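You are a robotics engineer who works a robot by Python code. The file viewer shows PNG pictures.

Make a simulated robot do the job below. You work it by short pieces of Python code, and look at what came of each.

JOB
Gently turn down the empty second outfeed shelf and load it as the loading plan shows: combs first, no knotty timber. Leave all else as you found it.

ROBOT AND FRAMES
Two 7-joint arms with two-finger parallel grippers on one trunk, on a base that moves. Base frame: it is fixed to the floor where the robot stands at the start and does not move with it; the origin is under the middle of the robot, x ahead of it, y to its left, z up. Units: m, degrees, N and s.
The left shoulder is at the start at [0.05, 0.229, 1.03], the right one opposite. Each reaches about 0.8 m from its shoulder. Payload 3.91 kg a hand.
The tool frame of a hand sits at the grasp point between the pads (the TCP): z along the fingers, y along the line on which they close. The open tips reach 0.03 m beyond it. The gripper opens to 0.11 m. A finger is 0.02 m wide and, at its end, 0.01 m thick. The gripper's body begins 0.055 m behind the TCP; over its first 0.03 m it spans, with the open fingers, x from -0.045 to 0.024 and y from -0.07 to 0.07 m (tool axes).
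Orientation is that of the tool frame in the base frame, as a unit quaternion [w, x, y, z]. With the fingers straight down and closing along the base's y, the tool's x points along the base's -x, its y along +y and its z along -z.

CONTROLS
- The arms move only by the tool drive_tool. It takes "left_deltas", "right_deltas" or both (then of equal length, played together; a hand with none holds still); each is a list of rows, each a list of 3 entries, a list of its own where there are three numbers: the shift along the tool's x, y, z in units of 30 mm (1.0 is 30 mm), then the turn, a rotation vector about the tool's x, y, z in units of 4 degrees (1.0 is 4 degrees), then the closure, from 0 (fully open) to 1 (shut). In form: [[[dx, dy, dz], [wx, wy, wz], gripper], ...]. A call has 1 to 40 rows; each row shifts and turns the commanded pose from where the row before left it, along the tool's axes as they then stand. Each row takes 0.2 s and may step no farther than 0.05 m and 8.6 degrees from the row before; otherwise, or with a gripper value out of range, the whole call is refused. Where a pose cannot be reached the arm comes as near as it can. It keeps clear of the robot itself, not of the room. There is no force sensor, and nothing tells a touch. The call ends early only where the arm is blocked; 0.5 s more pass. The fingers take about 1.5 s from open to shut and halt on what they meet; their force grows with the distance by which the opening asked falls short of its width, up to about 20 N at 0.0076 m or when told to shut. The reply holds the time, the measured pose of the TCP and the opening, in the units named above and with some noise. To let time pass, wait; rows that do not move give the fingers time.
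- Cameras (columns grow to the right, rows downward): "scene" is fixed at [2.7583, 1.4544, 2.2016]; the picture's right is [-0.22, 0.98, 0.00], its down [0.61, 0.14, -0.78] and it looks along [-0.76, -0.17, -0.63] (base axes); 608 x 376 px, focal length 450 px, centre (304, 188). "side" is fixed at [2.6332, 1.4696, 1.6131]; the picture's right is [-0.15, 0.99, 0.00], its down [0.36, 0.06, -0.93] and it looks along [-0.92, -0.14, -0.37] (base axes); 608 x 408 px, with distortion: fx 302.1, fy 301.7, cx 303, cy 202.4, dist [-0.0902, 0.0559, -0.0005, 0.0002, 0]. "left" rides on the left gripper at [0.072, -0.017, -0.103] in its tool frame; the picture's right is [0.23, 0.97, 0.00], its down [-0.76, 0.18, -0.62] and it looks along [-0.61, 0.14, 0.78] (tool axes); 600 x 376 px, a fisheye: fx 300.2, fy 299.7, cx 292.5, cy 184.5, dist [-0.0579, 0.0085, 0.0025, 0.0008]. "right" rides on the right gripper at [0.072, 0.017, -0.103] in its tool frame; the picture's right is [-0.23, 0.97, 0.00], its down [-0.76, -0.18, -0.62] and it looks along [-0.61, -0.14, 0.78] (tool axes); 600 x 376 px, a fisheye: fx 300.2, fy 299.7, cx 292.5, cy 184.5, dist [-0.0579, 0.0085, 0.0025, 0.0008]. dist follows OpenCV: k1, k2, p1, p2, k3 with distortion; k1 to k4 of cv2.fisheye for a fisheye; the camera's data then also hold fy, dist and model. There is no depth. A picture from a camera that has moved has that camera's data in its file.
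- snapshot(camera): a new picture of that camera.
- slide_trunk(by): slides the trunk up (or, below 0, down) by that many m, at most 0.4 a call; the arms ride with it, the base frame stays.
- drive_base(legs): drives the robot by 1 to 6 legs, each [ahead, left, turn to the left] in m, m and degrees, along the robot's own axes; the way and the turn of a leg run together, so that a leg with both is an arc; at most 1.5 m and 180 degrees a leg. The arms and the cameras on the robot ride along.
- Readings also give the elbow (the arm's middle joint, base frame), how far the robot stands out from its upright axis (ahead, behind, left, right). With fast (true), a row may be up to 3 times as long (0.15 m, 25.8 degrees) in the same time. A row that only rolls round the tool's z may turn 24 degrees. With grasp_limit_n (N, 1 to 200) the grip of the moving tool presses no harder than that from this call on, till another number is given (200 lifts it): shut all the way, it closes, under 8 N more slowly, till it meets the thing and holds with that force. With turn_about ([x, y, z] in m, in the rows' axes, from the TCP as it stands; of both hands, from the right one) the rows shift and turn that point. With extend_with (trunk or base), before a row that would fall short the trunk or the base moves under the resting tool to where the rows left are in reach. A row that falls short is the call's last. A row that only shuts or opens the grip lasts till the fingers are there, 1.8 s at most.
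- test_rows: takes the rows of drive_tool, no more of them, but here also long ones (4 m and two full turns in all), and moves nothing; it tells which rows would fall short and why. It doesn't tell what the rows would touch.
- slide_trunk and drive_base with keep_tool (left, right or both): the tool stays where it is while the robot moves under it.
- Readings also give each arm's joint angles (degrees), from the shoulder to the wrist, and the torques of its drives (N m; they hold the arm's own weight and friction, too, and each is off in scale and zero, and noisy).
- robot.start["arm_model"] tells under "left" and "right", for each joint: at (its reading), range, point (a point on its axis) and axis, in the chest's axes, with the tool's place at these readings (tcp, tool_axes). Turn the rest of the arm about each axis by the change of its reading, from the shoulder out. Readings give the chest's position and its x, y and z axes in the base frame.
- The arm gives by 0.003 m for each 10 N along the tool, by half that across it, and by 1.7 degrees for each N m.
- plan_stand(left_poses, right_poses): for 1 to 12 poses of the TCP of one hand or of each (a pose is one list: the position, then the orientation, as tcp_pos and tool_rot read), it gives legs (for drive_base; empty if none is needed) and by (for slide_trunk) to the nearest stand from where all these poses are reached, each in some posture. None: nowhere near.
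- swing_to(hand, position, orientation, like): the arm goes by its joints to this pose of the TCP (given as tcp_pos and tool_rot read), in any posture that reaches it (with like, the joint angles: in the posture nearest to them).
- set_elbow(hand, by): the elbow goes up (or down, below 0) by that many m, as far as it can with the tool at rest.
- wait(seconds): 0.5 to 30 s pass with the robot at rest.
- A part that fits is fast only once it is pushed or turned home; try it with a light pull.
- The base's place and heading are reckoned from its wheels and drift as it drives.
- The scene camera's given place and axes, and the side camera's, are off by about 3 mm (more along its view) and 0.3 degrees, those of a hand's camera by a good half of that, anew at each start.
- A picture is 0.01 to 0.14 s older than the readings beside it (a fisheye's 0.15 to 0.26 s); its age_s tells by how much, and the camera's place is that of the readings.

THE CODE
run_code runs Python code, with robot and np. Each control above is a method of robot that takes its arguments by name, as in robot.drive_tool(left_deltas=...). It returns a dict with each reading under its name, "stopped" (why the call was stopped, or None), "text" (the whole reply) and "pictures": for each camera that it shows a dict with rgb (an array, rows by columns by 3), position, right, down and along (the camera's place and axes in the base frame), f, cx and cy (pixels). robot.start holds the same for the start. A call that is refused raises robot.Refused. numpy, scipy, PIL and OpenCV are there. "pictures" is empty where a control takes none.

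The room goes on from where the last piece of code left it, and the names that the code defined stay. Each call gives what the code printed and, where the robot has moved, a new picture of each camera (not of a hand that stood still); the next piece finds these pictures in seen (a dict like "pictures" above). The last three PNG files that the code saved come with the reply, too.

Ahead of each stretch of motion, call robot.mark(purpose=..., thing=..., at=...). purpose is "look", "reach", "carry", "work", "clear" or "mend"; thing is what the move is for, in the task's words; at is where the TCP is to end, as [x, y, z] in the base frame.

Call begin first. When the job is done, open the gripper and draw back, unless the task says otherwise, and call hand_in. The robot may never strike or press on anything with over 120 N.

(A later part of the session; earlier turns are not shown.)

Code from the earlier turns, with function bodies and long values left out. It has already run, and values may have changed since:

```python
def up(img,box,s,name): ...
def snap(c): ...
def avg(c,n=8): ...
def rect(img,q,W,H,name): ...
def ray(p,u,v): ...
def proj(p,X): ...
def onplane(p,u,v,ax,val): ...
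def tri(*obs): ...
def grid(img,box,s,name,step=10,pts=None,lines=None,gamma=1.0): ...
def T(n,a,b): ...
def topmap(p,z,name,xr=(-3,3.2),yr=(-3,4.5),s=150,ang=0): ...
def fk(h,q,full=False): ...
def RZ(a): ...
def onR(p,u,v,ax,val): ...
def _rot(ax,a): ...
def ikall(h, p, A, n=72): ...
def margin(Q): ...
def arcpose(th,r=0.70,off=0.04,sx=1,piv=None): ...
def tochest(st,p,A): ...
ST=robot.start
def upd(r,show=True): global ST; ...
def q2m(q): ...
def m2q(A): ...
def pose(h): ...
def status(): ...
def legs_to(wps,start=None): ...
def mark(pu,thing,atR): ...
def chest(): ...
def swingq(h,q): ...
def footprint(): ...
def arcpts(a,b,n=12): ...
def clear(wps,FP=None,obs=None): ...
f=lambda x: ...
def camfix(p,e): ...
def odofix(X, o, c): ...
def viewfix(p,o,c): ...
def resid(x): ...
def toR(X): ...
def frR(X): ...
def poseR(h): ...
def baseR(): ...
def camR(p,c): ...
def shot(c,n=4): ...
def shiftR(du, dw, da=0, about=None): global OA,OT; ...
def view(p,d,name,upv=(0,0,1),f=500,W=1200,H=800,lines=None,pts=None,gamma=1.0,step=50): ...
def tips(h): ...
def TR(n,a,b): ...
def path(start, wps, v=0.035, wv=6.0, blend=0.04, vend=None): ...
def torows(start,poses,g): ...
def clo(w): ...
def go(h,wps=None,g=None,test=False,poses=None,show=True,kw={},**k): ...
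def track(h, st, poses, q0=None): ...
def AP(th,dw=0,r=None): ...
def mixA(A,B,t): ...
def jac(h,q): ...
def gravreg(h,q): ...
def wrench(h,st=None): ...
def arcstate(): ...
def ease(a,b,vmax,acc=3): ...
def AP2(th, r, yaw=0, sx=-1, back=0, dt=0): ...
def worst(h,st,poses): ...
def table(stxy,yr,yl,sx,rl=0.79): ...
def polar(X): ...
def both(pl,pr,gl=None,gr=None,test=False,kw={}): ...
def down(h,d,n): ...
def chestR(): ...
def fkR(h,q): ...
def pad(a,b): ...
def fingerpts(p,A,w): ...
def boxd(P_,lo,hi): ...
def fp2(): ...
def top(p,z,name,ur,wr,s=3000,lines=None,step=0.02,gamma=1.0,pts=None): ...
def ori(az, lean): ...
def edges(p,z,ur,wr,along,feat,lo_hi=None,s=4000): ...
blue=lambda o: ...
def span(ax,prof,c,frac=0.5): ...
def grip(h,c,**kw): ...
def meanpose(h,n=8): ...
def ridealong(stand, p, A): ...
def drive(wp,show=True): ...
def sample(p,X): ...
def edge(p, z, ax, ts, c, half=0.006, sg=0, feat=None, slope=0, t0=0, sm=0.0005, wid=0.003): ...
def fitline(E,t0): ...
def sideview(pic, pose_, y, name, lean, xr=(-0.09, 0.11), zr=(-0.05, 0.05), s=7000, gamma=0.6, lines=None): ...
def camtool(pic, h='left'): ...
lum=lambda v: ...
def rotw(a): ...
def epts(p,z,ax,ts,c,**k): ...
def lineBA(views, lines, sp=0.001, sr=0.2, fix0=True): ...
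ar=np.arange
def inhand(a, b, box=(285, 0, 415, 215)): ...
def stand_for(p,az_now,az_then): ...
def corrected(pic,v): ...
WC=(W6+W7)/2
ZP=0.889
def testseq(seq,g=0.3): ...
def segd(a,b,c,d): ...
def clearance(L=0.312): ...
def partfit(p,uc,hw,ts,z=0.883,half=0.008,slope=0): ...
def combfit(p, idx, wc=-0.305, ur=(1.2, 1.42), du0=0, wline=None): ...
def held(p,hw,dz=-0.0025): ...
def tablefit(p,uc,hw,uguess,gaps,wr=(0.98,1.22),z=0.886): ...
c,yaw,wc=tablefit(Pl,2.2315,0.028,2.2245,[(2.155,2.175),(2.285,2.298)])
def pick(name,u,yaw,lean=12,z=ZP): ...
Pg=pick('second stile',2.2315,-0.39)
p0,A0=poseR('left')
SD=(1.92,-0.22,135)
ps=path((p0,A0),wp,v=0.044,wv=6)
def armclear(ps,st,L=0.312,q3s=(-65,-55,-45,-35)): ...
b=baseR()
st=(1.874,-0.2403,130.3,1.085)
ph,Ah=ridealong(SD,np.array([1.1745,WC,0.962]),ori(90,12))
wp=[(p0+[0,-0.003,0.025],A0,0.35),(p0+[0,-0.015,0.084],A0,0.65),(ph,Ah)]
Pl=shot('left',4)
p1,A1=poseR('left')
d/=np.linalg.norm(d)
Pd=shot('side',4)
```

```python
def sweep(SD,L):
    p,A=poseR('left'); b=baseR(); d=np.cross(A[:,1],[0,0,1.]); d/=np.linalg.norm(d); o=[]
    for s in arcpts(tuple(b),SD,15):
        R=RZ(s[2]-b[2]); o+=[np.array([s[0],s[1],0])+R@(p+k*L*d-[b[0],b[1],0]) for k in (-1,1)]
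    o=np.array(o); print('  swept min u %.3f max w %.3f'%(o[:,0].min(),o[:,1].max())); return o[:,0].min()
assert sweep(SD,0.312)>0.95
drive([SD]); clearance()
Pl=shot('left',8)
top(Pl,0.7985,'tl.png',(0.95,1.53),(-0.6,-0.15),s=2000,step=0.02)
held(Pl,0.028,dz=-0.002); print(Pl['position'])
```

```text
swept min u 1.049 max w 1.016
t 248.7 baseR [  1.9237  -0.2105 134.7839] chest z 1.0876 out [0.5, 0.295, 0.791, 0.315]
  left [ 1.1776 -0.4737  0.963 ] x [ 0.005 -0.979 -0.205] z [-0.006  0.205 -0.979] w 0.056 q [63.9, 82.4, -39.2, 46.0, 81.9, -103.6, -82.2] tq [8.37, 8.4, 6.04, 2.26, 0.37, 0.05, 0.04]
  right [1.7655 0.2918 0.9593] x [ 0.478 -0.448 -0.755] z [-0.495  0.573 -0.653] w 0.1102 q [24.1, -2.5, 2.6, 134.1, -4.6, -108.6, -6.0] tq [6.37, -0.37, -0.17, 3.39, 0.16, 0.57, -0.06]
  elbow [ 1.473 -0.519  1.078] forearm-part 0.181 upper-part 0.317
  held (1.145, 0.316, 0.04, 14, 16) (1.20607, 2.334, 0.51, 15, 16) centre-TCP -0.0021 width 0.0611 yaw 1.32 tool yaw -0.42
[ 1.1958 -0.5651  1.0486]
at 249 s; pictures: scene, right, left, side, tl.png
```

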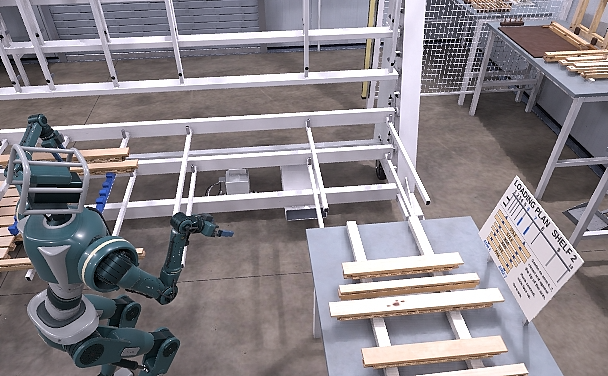

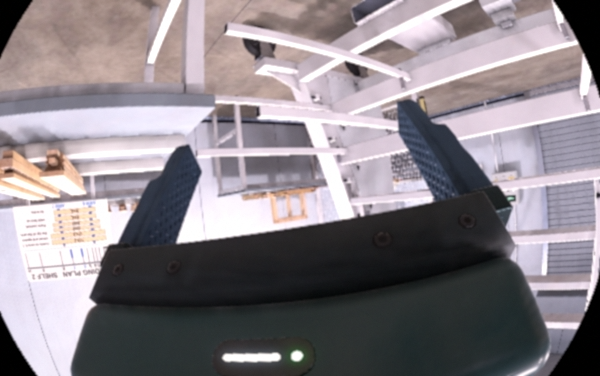

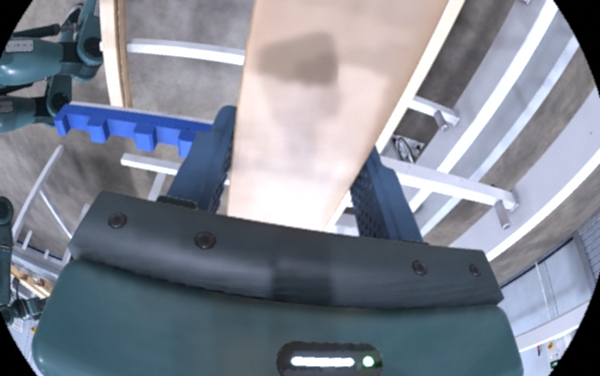

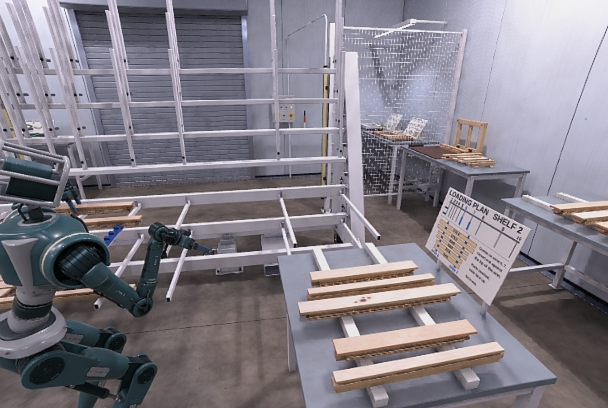

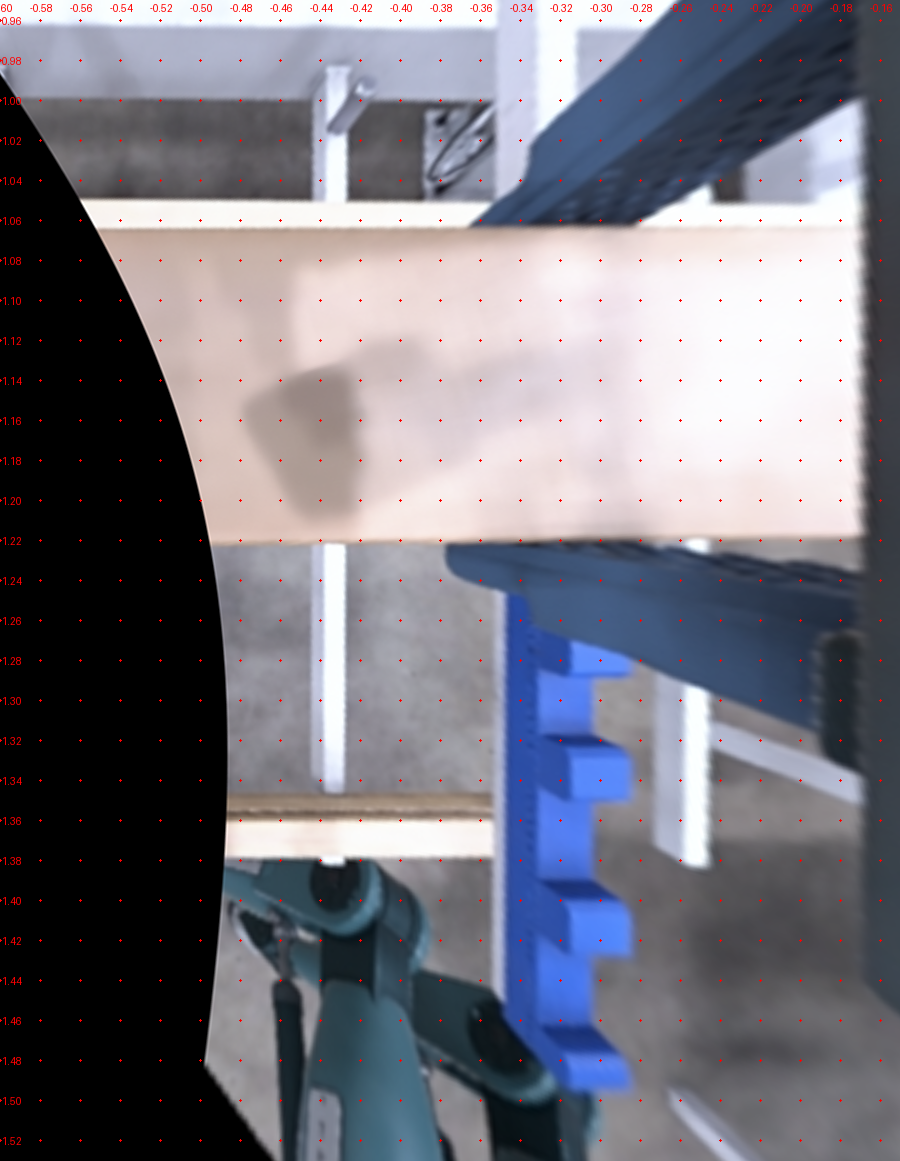

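```python
combfit(Pl,[2,3,4],wc=-0.30)
print('comb low edge',fitline(edge(Pl,0.7985,0,ar(1.25,1.44,0.005),-0.348,half=0.006,sg=1,feat=blue),1.27))
print('arm7 shelf1',fitline(edge(Pl,0.7985,0,np.r_[ar(1.02,1.045,0.005),ar(1.225,1.34,0.005)],-0.427,half=0.004,sg=-1),1.27))
print('beam',fitline(edge(Pl,0.7985,1,ar(-0.57,-0.40,0.01),0.999,half=0.005,sg=-1),-0.48),fitline(edge(Pl,0.7985,1,ar(-0.57,-0.37,0.01),0.963,half=0.005,sg=-1),-0.48))
print('bar',fitline(edge(Pl,0.7985,1,ar(-0.48,-0.36,0.005),1.378,half=0.005,sg=-1),-0.48))
print('stile A far edge',fitline(edge(Pl,0.8315,1,np.r_[ar(-0.54,-0.46,0.005),ar(-0.42,-0.385,0.005),ar(-0.28,-0.24,0.005)],1.0695,half=0.004,sg=1),-0.48))
t,A=camtool(Pl)
print('held -u',fitline(edge(Pl,t[2]-0.002,1,t[1]+ar(-0.07,0.04,0.003),t[0]-0.028,half=0.003,sg=-1,wid=0.001),t[1]),t)
print('held +u',fitline(edge(Pl,t[2]-0.002,1,t[1]+ar(-0.06,-0.03,0.002),t[0]+0.028,half=0.003,sg=-1,wid=0.001),t[1]),t)
top(Pl,0.7985,'tl.png',(1.24,1.52),(-0.38,-0.25),s=3600,step=0.01)
```

```text
tooth edge offsets [1.2845 1.3475 1.426 ] [4.2 3.  1.4] [3.15 2.91 2.39]
comb low edge (-0.34721, -0.179, 0.1, 34, 38)
arm7 shelf1 (-0.4277, -0.231, 0.05, 26, 28)
beam (0.9995, 0.531, 0.09, 14, 17) (0.96321, 0.608, 0.13, 18, 20)
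bar (1.37883, -0.242, 0.13, 19, 24)
stile A far edge (1.06929, 0.425, 0.06, 30, 33)
held -u (1.14865, -0.446, 0.74, 34, 37) [ 1.1776 -0.4736  0.9627]
held +u (1.20375, -0.773, 0.1, 12, 15) [ 1.1776 -0.4736  0.9627]
at 249 s; pictures: tl.png
```

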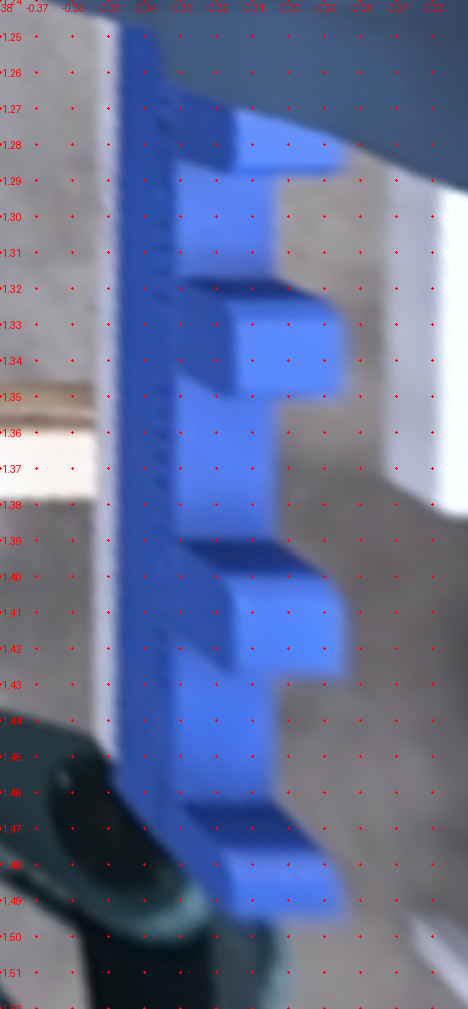

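```python
shiftR(-0.0013,-0.0095,0.42,about=(1.176,-0.472))
def lower(name,u,z,az=89.85,lean=12):
    pd_=np.array([u,WC-0.002,z]); Ad=ori(az,lean)
    mark('carry',name,pd_)
    go('left',[(pd_+[0,0,0.07],Ad),(pd_+[0,0,0.028],Ad),(pd_,Ad,0.35)],v=0.025); wrench('left')
lower('second stile',1.176,0.831)
Pl4=shot('left',8); Ps=shot('scene',4); Pd=shot('side',4)
t,A=camtool(Pl4)
top(Pl4,0.8315,'tl.png',(1.04,1.34),(-0.56,-0.36),s=3600,step=0.01)
held(Pl4,0.028,dz=-0.002)
grid(Ps['rgb'],(60,140,160,220),10,'g.png',step=20)
```

```text
t 251.6 baseR [  1.9205  -0.2148 135.2039] chest z 1.087 out [0.499, 0.295, 0.794, 0.316]
  left [ 1.1759 -0.4821  0.8353] x [-0.001 -0.976 -0.216] z [-0.001  0.216 -0.976] w 0.056 q [41.7, 82.0, -45.0, 44.4, 100.4, -82.7, -87.1] tq [5.34, 10.67, 4.58, -0.16, 0.12, -0.28, -0.05]
  right [1.7589 0.2862 0.9593] x [ 0.482 -0.444 -0.755] z [-0.499  0.569 -0.653] w 0.1102 q [24.0, -2.5, 2.6, 134.1, -4.6, -108.6, -6.0] tq [6.12, -0.02, -0.2, 3.82, 0.06, 0.55, -0.05]
  miss [-0.0001  0.0009  0.0043] ang [0.46 0.09 0.08] 
  force on hand room [-1.9  0.3  0.1] tool [-0.3  1.9 -0. ] moment tool [ 0.04  0.53 -0.04]
  held (1.14412, -0.199, 0.05, 15, 16) (1.2055, 2.977, 0.49, 15, 16) centre-TCP -0.0024 width 0.0614 yaw 1.39 tool yaw 0.08
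at 252 s; pictures: scene, left, side, tl.png, g.png
```

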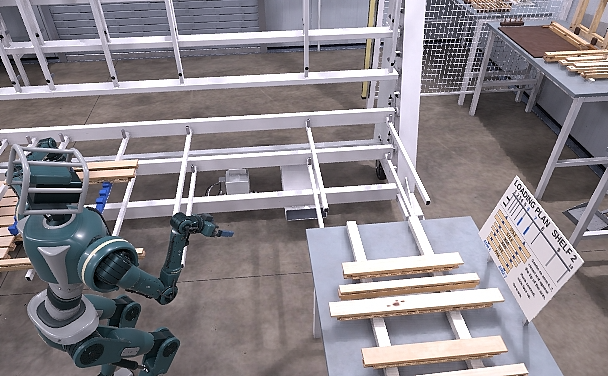

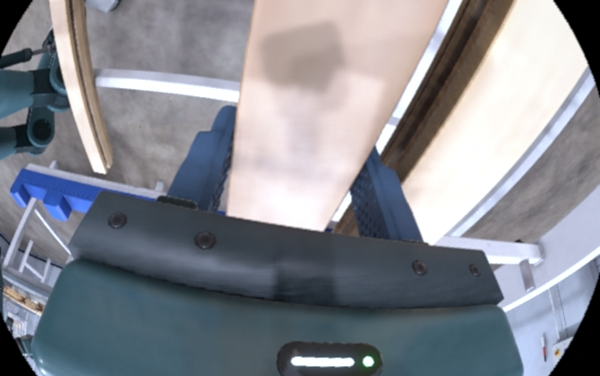

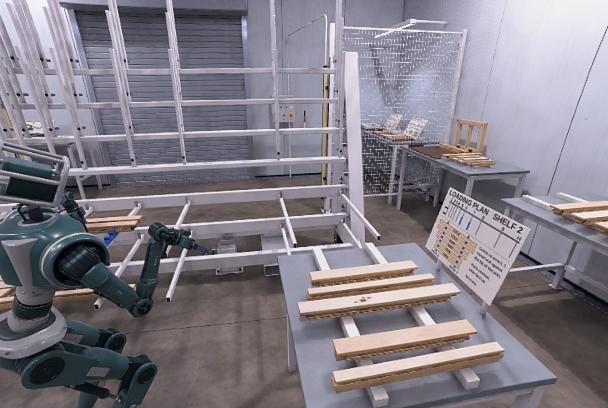

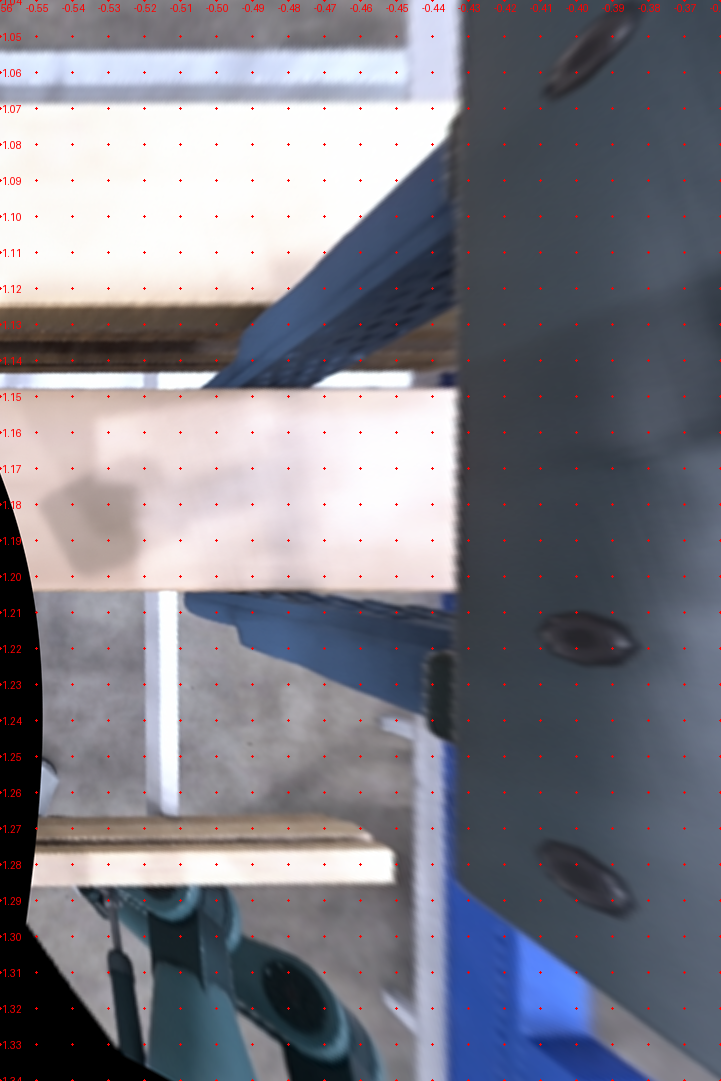

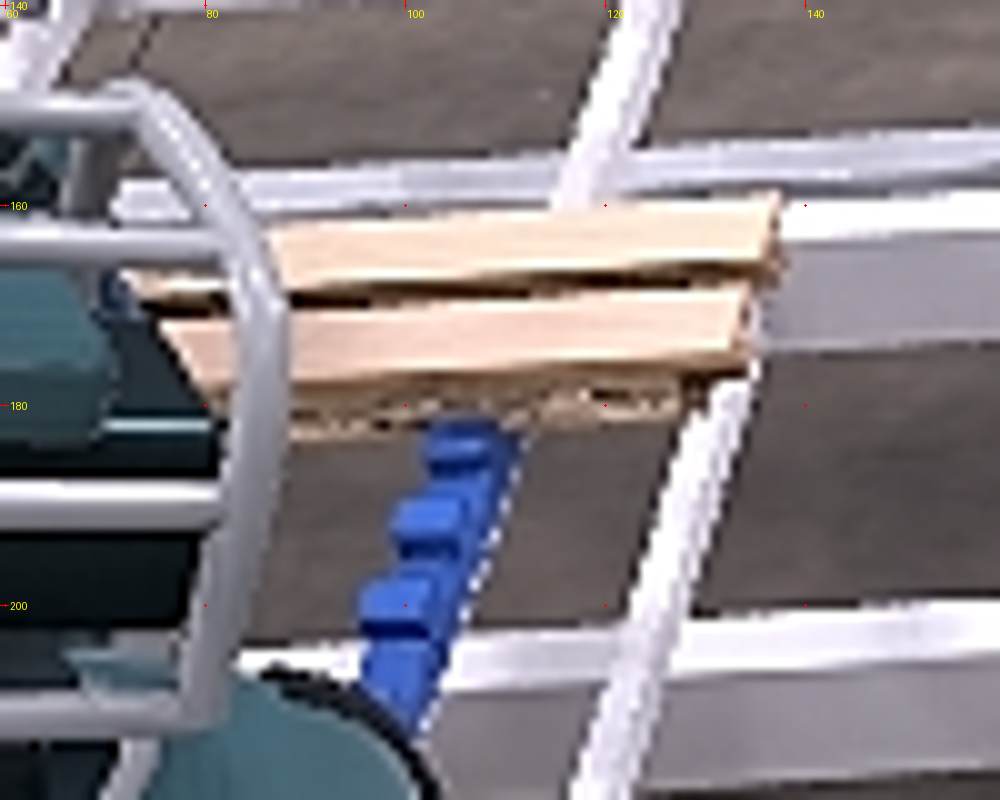

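```python
def leave(name,wrel,SP,nxt,u,wopen):
    ph,Ah=ridealong(SP,np.array([u,0.985,0.99]),ori(90,18))
    p0,A0=poseR('left')
    wp=[(p0+[0,0,0.075],A0,0.45),(ph,Ah)]
    ps=path((p0,A0),wp,v=0.046,wv=7.5)
    c0,c1=clo(wrel),clo(wopen); G=[c0+(c1-c0)*float(np.clip((i-5)/6,0,1)) for i in range(len(ps))]
    r=robot.test_rows(left_deltas=torows((p0,A0),ps,G)); print(r['text'][:300]); assert 'every row' in r['text']
    mark('clear',name,ph)
    grip('left',c0)
    go('left',wp,g=G,v=0.046,wv=7.5); clearance()
    mark('reach',nxt,[u,0.9945,ZP])
    drive([SP]); clearance()
SP=(2.10,0.33,76); print(np.round(arcpts(tuple(baseR()),SP,7),3))
leave('second stile',0.064,SP,'first bar',2.0536,0.056)
Pl=shot('left',6); Ps=shot('scene',6)
top(Pl,0.886,'tl.png',(1.88,2.26),(0.92,1.30),s=2600)
top(Ps,0.8315,'ts.png',(1.0,1.6),(-0.9,-0.1),s=1400,step=0.05,lines=[[(u-h,WC-L),(u-h,WC+L),(u+h,WC+L),(u+h,WC-L),(u-h,WC-L)] for u,h,L in ((1.096,.028,.312),(1.1745,.028,.312))])
```

```text
[[  1.92   -0.215 135.204]
 [  1.909  -0.116 125.337]
 [  1.915  -0.016 115.471]
 [  1.938   0.081 105.604]
 [  1.978   0.173  95.737]
 [  2.032   0.257  85.871]
 [  2.1     0.33   76.004]]
every row is in reach
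  grip 0.0642
t 257.0 baseR [  1.9206  -0.2149 135.3039] chest z 1.0861 out [0.655, 0.295, 0.41, 0.316]
  left [1.3343 0.0807 0.9871] x [ 0.821 -0.484 -0.303] z [-0.262  0.153 -0.953] w 0.0559 q [80.2, 22.9, -54.2, 67.6, 53.6, -103.3, 46.1] tq [15.12, 0.1, 5.38, 2.36, -0.18, 0.26, 0.06]
  right [1.7589 0.2863 0.9594] x [ 0.482 -0.442 -0.757] z [-0.501  0.569 -0.652] w 0.1102 q [24.2, -2.5, 2.6, 134.1, -4.6, -108.8, -6.0] tq [6.1, -0.54, -0.31, 3.59, 0.12, 0.59, -0.04]
  miss [ 0.0002  0.0001 -0.0029] ang [-0.24 -0.24  0.28] 
  elbow [ 1.441 -0.217  1.054] forearm-part 0.158 upper-part 0.208
t 260.6 baseR [ 2.1035  0.3196 75.8039] chest z 1.0877 out [0.655, 0.295, 0.41, 0.316]
  left [2.0576 0.9809 0.9881] x [-0.    -0.952 -0.307] z [-0.004  0.307 -0.952] w 0.0559 q [80.1, 23.1, -54.2, 67.8, 53.6, -103.2, 46.0] tq [14.74, -0.31, 5.97, 2.44, -0.07, 0.38, 0.05]
  right [2.4516 0.7198 0.9605] x [-0.137 -0.641 -0.755] z [ 0.232  0.721 -0.653] w 0.1102 q [24.2, -2.5, 2.6, 134.1, -4.6, -108.8, -6.1] tq [5.96, 0.68, -0.38, 3.88, -0.08, 0.61, -0.07]
  elbow [1.858 0.733 1.049] forearm-part 0.155 upper-part 0.204
at 261 s; pictures: scene, right, left, side, tl.png, ts.png
```

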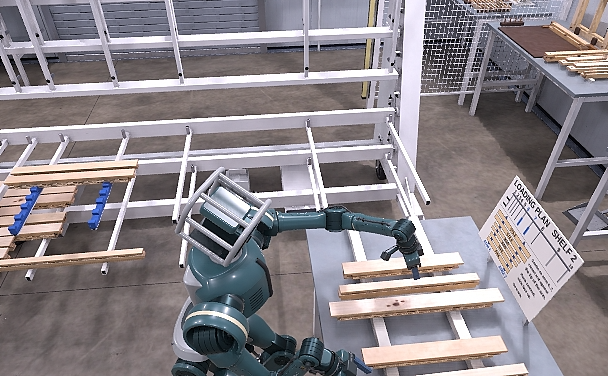

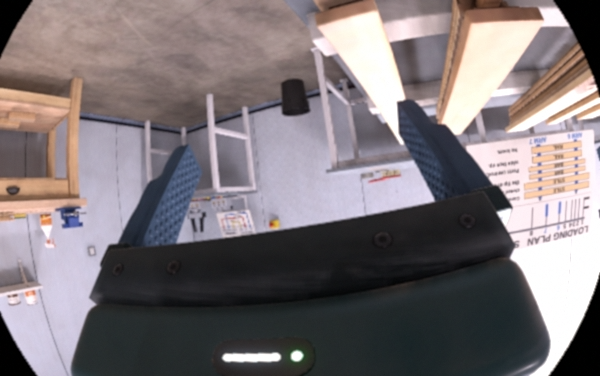

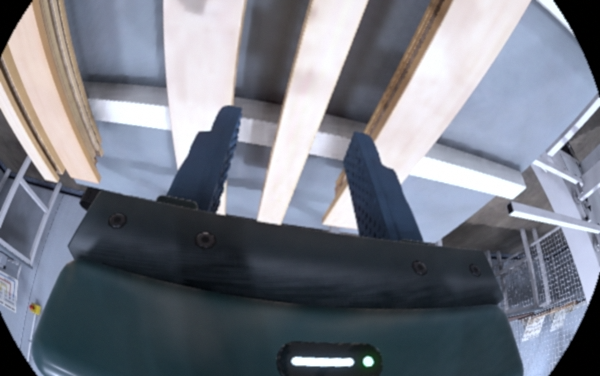

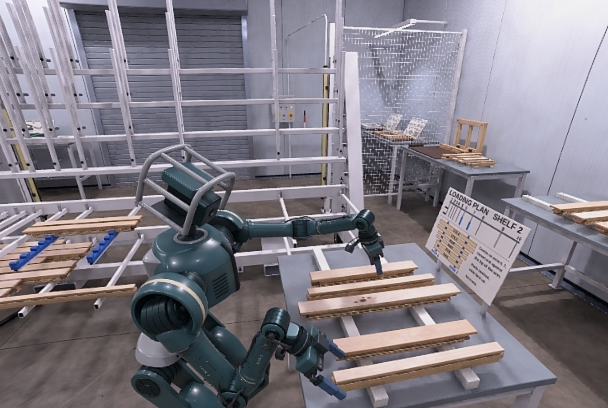

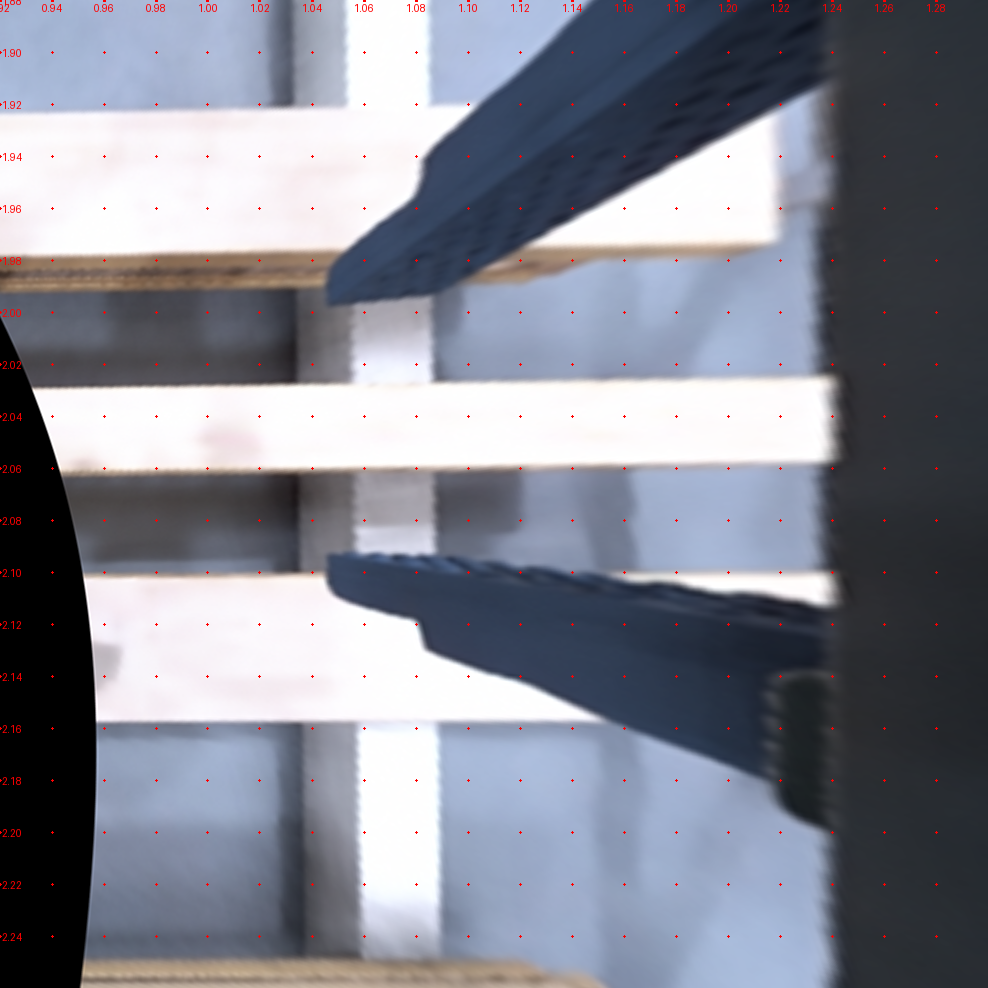

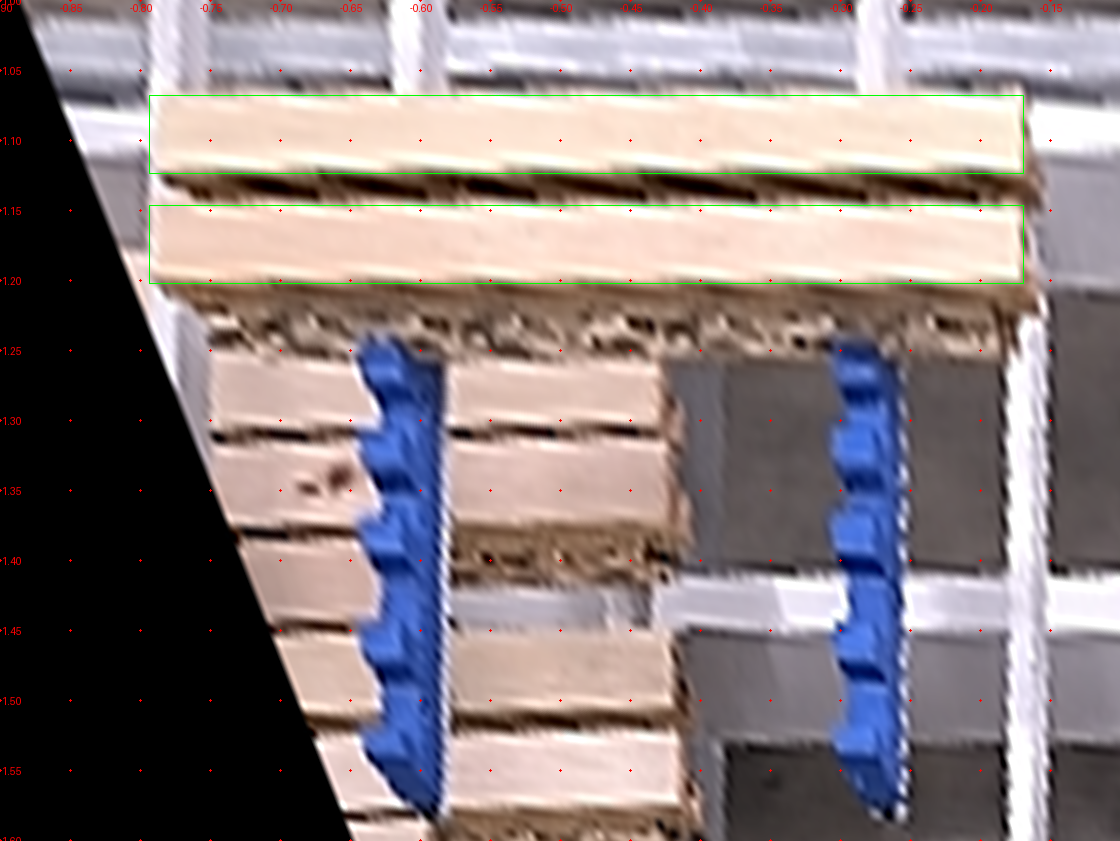

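```python
c,yaw,wc=tablefit(Pl,2.0536,0.0165,2.0445,[(1.985,2.012),(2.062,2.095),(2.19,2.28)])
print(c,yaw,wc)
assert abs(c-2.0445)<0.002 and abs(yaw+0.8)<0.3 and abs(wc-0.988)<0.004
shiftR(2.0536-c,0.995-wc,yaw+0.43,about=(c,wc))
Pg=pick('first bar',2.0536,-0.43,z=0.888)
Pl=shot('left',4)
held(Pl,0.0165)
top(Pg,0.886,'tl.png',(1.96,2.15),(0.92,1.08),s=4500,step=0.01)
def plancarry(SD,us,L,zc=0.962):
    p0,A0=poseR('left')
    ph,Ah=ridealong(SD,np.array([us,WC,zc]),ori(90,12))
    wp=[(p0+[0,-0.003,0.025],A0,0.35),(p0+[0,-0.012,0.084],A0,0.65),(ph,Ah)]
    ps=path((p0,A0),wp,v=0.044,wv=6.5); E=[]
    for p,A in ps:
        d=np.cross(A[:,1],[0,0,1.]); d/=np.linalg.norm(d); E+=[p+L*d,p-L*d]
    print('ends max w %.3f'%np.array(E)[:,1].max(), 'first rows',np.array([p-p0 for p,A in ps[:7]]).round(3).tolist())
    b=baseR(); armclear(ps,(b[0],b[1],b[2],ST['chest position'][2]),L=L,q3s=(-55,-45))
    r=go('left',wp,v=0.044,wv=6.5,test=True); return wp
SD=(1.96,-0.19,143)
wp=plancarry(SD,1.243,0.263)
```

```text
(2.02827, -0.734, 0.06, 21, 24) (2.06091, -0.894, 0.2, 23, 24) centre 2.0446 width 0.0326 yaw -0.81
  batten (1.10648, 0.839, 0.43, 75, 76) (1.14615, 0.862, 0.42, 75, 76)
2.04459 -0.8140000000000001 0.9863149999999999
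t 263.0 baseR [ 2.1083  0.3283 75.4199] chest z 1.0877 out [0.663, 0.295, 0.411, 0.316]
  left [2.0543 0.9945 0.8882] x [ 0.011 -0.978 -0.206] z [ 0.005  0.206 -0.979] w 0.0559 q [71.2, 23.3, -54.5, 63.1, 52.8, -96.5, 43.6] tq [14.94, 0.83, 5.55, 2.67, -0.04, 0.13, 0.05]
  right [2.4594 0.726  0.9603] x [-0.143 -0.638 -0.757] z [ 0.243  0.719 -0.652] w 0.1102 q [24.2, -2.5, 2.6, 134.1, -4.6, -108.8, -6.1] tq [6.07, -0.13, -0.37, 3.68, 0.07, 0.54, -0.05]
  miss [0.0007 0.     0.0002] ang [-0.11 -0.41  0.13] 
  elbow [1.862 0.738 1.001] forearm-part 0.175 upper-part 0.226
  grip 0.0329
t 264.0 baseR [ 2.1083  0.3283 75.4199] chest z 1.0877 out [0.663, 0.295, 0.411, 0.316]
  left [2.0539 0.9946 0.8883] x [ 0.011 -0.978 -0.206] z [ 0.005  0.206 -0.979] w 0.0329 q [71.1, 23.4, -54.4, 63.1, 52.9, -96.5, 43.5] tq [15.51, -0.05, 5.41, 1.79, -0.26, -0.01, 0.04]
  right [2.4603 0.7265 0.9594] x [-0.143 -0.638 -0.757] z [ 0.243  0.719 -0.652] w 0.1102 q [24.2, -2.5, 2.6, 134.1, -4.6, -108.8, -6.1] tq [6.41, 0.15, -0.18, 3.45, 0.07, 0.57, 0.01]
  held (2.03628, -0.457, 0.03, 16, 16) (2.06853, -0.925, 0.09, 16, 16) centre-TCP -0.0010 width 0.0322 yaw -0.69 tool yaw -0.41
ends max w 1.257 first rows [[0.0, -0.0, 0.003], [0.0, -0.001, 0.01], [0.0, -0.003, 0.024], [-0.0, -0.006, 0.045], [-0.009, -0.011, 0.065], [-0.029, -0.017, 0.078], [-0.062, -0.025, 0.083]]
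-55 min dist 0.104 at row 9, q3 -55 elbow z 1.052
-45 min dist 0.086 at row 9, q3 -46 elbow z 1.034
19 rows: every row is in reach
at 264 s; pictures: scene, left, side, tl.png
```

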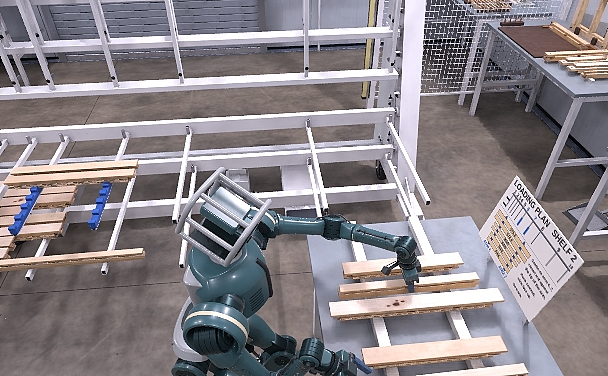

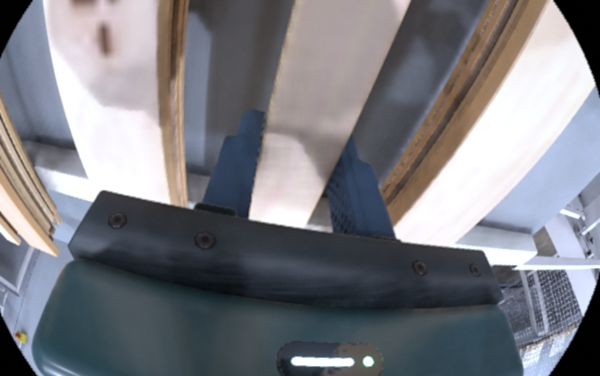

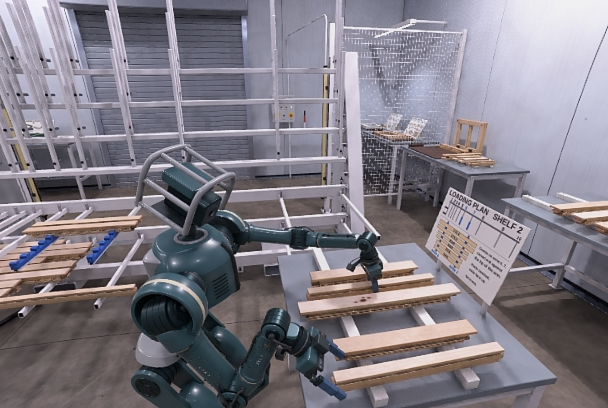

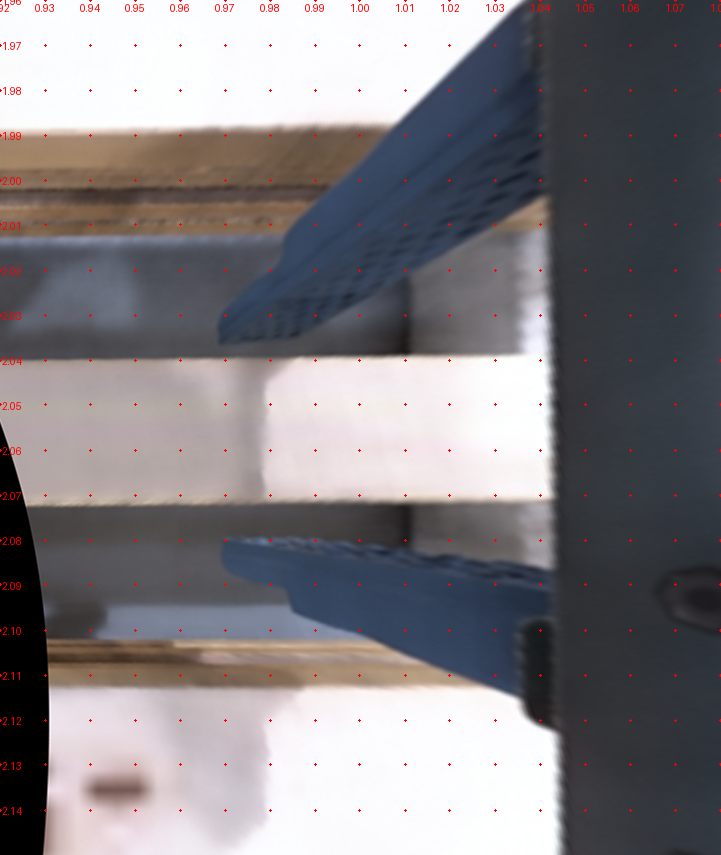

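```python
def carry(name,wp,SD,us,L):
    mark('carry',name,[us,WC,0.834])
    w0=ST['left_grip_width']; Pa=shot('left',2)
    go('left',wp,v=0.044,wv=6.5); clearance(L); F=wrench('left')
    assert abs(ST['left_grip_width']-w0)<0.002 and not ST['stopped']
    assert sweep(SD,L)>0.95
    drive([SD]); clearance(L)
carry('first bar',wp,SD,1.243,0.263)
Pl=shot('left',8)
top(Pl,0.7985,'tl.png',(0.98,1.56),(-0.6,-0.15),s=2000,step=0.02); print(Pl['position'])
```

```text
t 268.4 baseR [ 2.1083  0.3283 75.4199] chest z 1.0879 out [0.499, 0.295, 0.748, 0.316]
  left [1.5659 0.8818 0.961 ] x [-0.905 -0.373 -0.205] z [ 0.189  0.078 -0.979] w 0.0329 q [65.2, 76.1, -37.9, 51.6, 79.5, -105.9, -80.3] tq [8.24, 6.36, 6.15, 2.3, 0.39, 0.13, 0.1]
  right [2.46   0.7267 0.9594] x [-0.143 -0.639 -0.756] z [ 0.244  0.717 -0.653] w 0.1102 q [24.2, -2.5, 2.6, 134.1, -4.6, -108.8, -6.1] tq [6.07, -0.07, -0.54, 3.37, 0.05, 0.58, -0.02]
  miss [ 0.0001  0.0017 -0.001 ] ang [-0.09  0.17 -0.  ] 
  elbow [1.629 0.594 1.063] forearm-part 0.179 upper-part 0.308
  force on hand room [-0.7  0.5 -3.9] tool [1.2 0.7 3.7] moment tool [0.09 0.53 0.1 ]
  swept min u 1.049 max w 0.982
t 272.1 baseR [  1.9598  -0.1796 141.8199] chest z 1.0873 out [0.499, 0.295, 0.749, 0.315]
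  left [ 1.2427 -0.4568  0.9613] x [-0.026 -0.979 -0.202] z [ 0.009  0.202 -0.979] w 0.0329 q [65.2, 75.9, -38.0, 51.5, 79.4, -106.0, -80.8] tq [8.63, 6.47, 6.1, 1.93, 0.4, 0.11, -0.07]
  right [1.7421 0.2999 0.9597] x [ 0.529 -0.384 -0.756] z [-0.562  0.509 -0.652] w 0.1102 q [24.2, -2.5, 2.6, 134.1, -4.6, -108.8, -6.1] tq [6.16, -0.57, -0.5, 3.66, 0.07, 0.55, -0.04]
  elbow [ 1.533 -0.512  1.064] forearm-part 0.179 upper-part 0.309
[ 1.2568 -0.549   1.0468]
at 272 s; pictures: scene, right, left, side, tl.png
```

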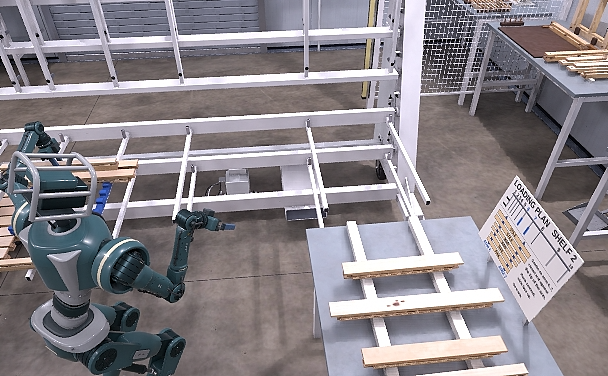

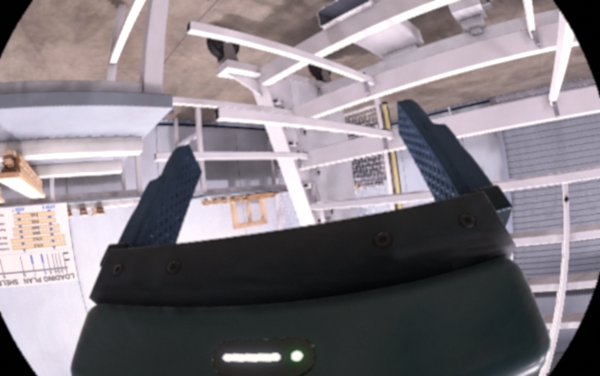

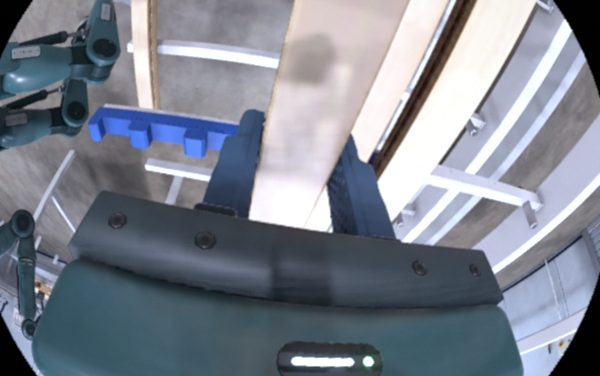

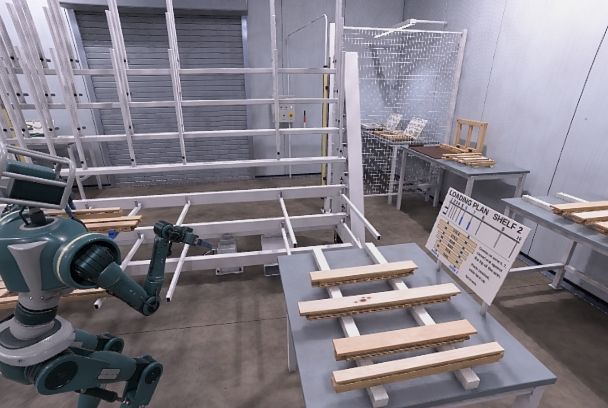

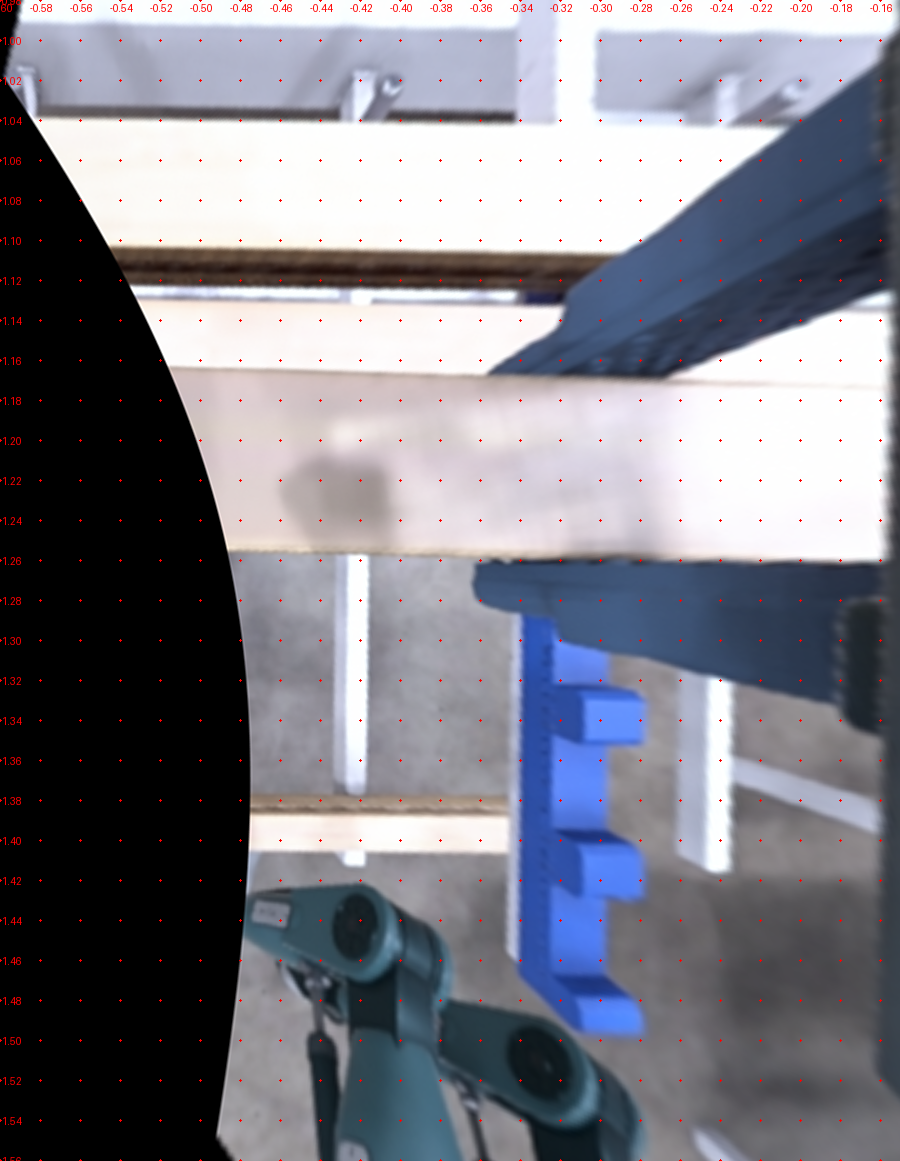

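```python
combfit(Pl,[3,4],wc=-0.294,du0=0.003)
print('comb low edge',fitline(edge(Pl,0.7985,0,ar(1.295,1.45,0.005),-0.340,half=0.006,sg=1,feat=blue),1.3))
print('comb far edge (tooth tops)',fitline(edge(Pl,0.7985,0,np.r_[ar(1.333,1.347,0.002),ar(1.41,1.424,0.002),ar(1.486,1.493,0.002)],-0.279,half=0.005,sg=-1,feat=blue,wid=0.001),1.3))
print('arm7 shelf1',fitline(edge(Pl,0.7985,0,ar(1.265,1.37,0.005),-0.416,half=0.004,sg=-1),1.3))
print('beam',fitline(edge(Pl,0.7985,1,ar(-0.57,-0.36,0.01),0.993,half=0.005,sg=-1),-0.48))
print('bar',fitline(edge(Pl,0.7985,1,ar(-0.47,-0.355,0.005),1.406,half=0.005,sg=-1),-0.48))
for nm,u,sg,ts in (('A far',1.068,1,ar(-0.53,-0.40,0.005)),('A near',1.124,-1,ar(-0.53,-0.33,0.005)),('B far',1.1475,1,np.r_[ar(-0.52,-0.47,0.005),ar(-0.42,-0.36,0.005)])):
    print(nm,fitline(edge(Pl,0.8315,1,ts,u+0.001,half=0.003,sg=sg,slope=0.012,t0=-0.47),-0.465))
t,A=camtool(Pl)
print('held -u',fitline(edge(Pl,t[2]-0.002,1,t[1]+ar(-0.07,0.04,0.003),t[0]-0.0175,half=0.003,sg=-1,wid=0.001,slope=0.025,t0=t[1]),t[1]),t)
print('held +u',fitline(edge(Pl,t[2]-0.002,1,t[1]+ar(-0.06,-0.03,0.002),t[0]+0.0155,half=0.003,sg=-1,wid=0.001,slope=0.025,t0=t[1]),t[1]),t)
print('tool yaw',np.degrees(np.arctan2(A[1,1],-A[0,1])))
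for nm,u,sg,ts in (('prev view: A far',1.068,1,ar(-0.55,-0.46,0.005)),('A near',1.124,-1,ar(-0.55,-0.50,0.005)),('B far',1.1478,-1,ar(-0.55,-0.525,0.002)),('B near',1.204,-1,ar(-0.55,-0.525,0.002))):
    print(nm,fitline(edge(Pl4,0.8315,1,ts,u,half=0.003,sg=sg),-0.48))
```

```text
tooth edge offsets [1.3475 1.426 ] [5.1 3.6] [3.32 2.78]
comb low edge (-0.3392, -0.589, 0.12, 32, 32)
comb far edge (tooth tops) (-0.27725, -0.651, 0.38, 20, 20)
arm7 shelf1 (-0.41626, -0.76, 0.1, 22, 22)
beam (0.99265, 0.811, 0.11, 17, 21)
bar (1.40526, 0.414, 0.11, 21, 23)
A far (1.06899, 0.739, 0.04, 22, 26)
A near (1.12469, 0.841, 0.06, 40, 40)
B far (1.14796, 0.979, 0.06, 21, 23)
held -u (1.22483, 1.117, 0.83, 35, 37) [ 1.2425 -0.457   0.9607]
held +u (1.25664, 0.665, 0.27, 15, 15) [ 1.2425 -0.457   0.9607]
tool yaw 1.5390047799081612
prev view: A far (1.06833, -0.296, 0.04, 19, 19)
A near (1.12428, -0.698, 0.06, 11, 11)
B far (1.1476, -0.079, 0.04, 13, 13)
B near (1.20319, -0.535, 0.09, 13, 13)
at 272 s; pictures: none, as the robot has not moved
```

```python
shiftR(-0.0007,-0.0175,0.85,about=(1.243,-0.4635))
status()
lower('first bar',1.2443,0.832)
Pl4=shot('left',8); Ps=shot('scene',4); Pd=shot('side',4)
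top(Pl4,0.8315,'tl.png',(1.10,1.40),(-0.56,-0.36),s=3600,step=0.01)
grid(Ps['rgb'],(60,140,160,220),10,'g.png',step=20)
```

```text
t 272.1 baseR [  1.9548  -0.1865 142.6699] chest z 1.0873 out [0.499, 0.295, 0.749, 0.315]
  left [ 1.2419 -0.4743  0.9613] x [-0.011 -0.979 -0.202] z [ 0.007  0.202 -0.979] w 0.0329 q [65.2, 75.9, -38.0, 51.5, 79.4, -106.0, -80.8] tq [8.63, 6.47, 6.1, 1.93, 0.4, 0.11, -0.07]
  right [1.73   0.2897 0.9597] x [ 0.535 -0.376 -0.756] z [-0.569  0.501 -0.652] w 0.1102 q [24.2, -2.5, 2.6, 134.1, -4.6, -108.8, -6.1] tq [6.16, -0.57, -0.5, 3.66, 0.07, 0.55, -0.04]
t 274.5 baseR [  1.9549  -0.1868 142.6699] chest z 1.088 out [0.499, 0.295, 0.753, 0.316]
  left [ 1.2447 -0.4827  0.8348] x [-0.002 -0.978 -0.21 ] z [-0.     0.21  -0.978] w 0.0329 q [42.9, 76.9, -39.2, 51.0, 91.9, -86.1, -83.9] tq [5.22, 10.52, 4.83, 0.91, 0.15, 0.12, 0.02]
  right [1.7305 0.2898 0.9597] x [ 0.534 -0.378 -0.756] z [-0.569  0.501 -0.652] w 0.1102 q [24.1, -2.5, 2.6, 134.1, -4.6, -108.7, -6.0] tq [5.64, -0.13, -0.51, 3.72, 0.04, 0.61, 0.0]
  miss [0.0004 0.0003 0.0028] ang [0.11 0.04 0.04] 
  force on hand room [-2.   0.8  1.6] tool [-1.1  2.  -1.4] moment tool [0.34 0.66 0.02]
at 275 s; pictures: scene, left, side, tl.png, g.png
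```

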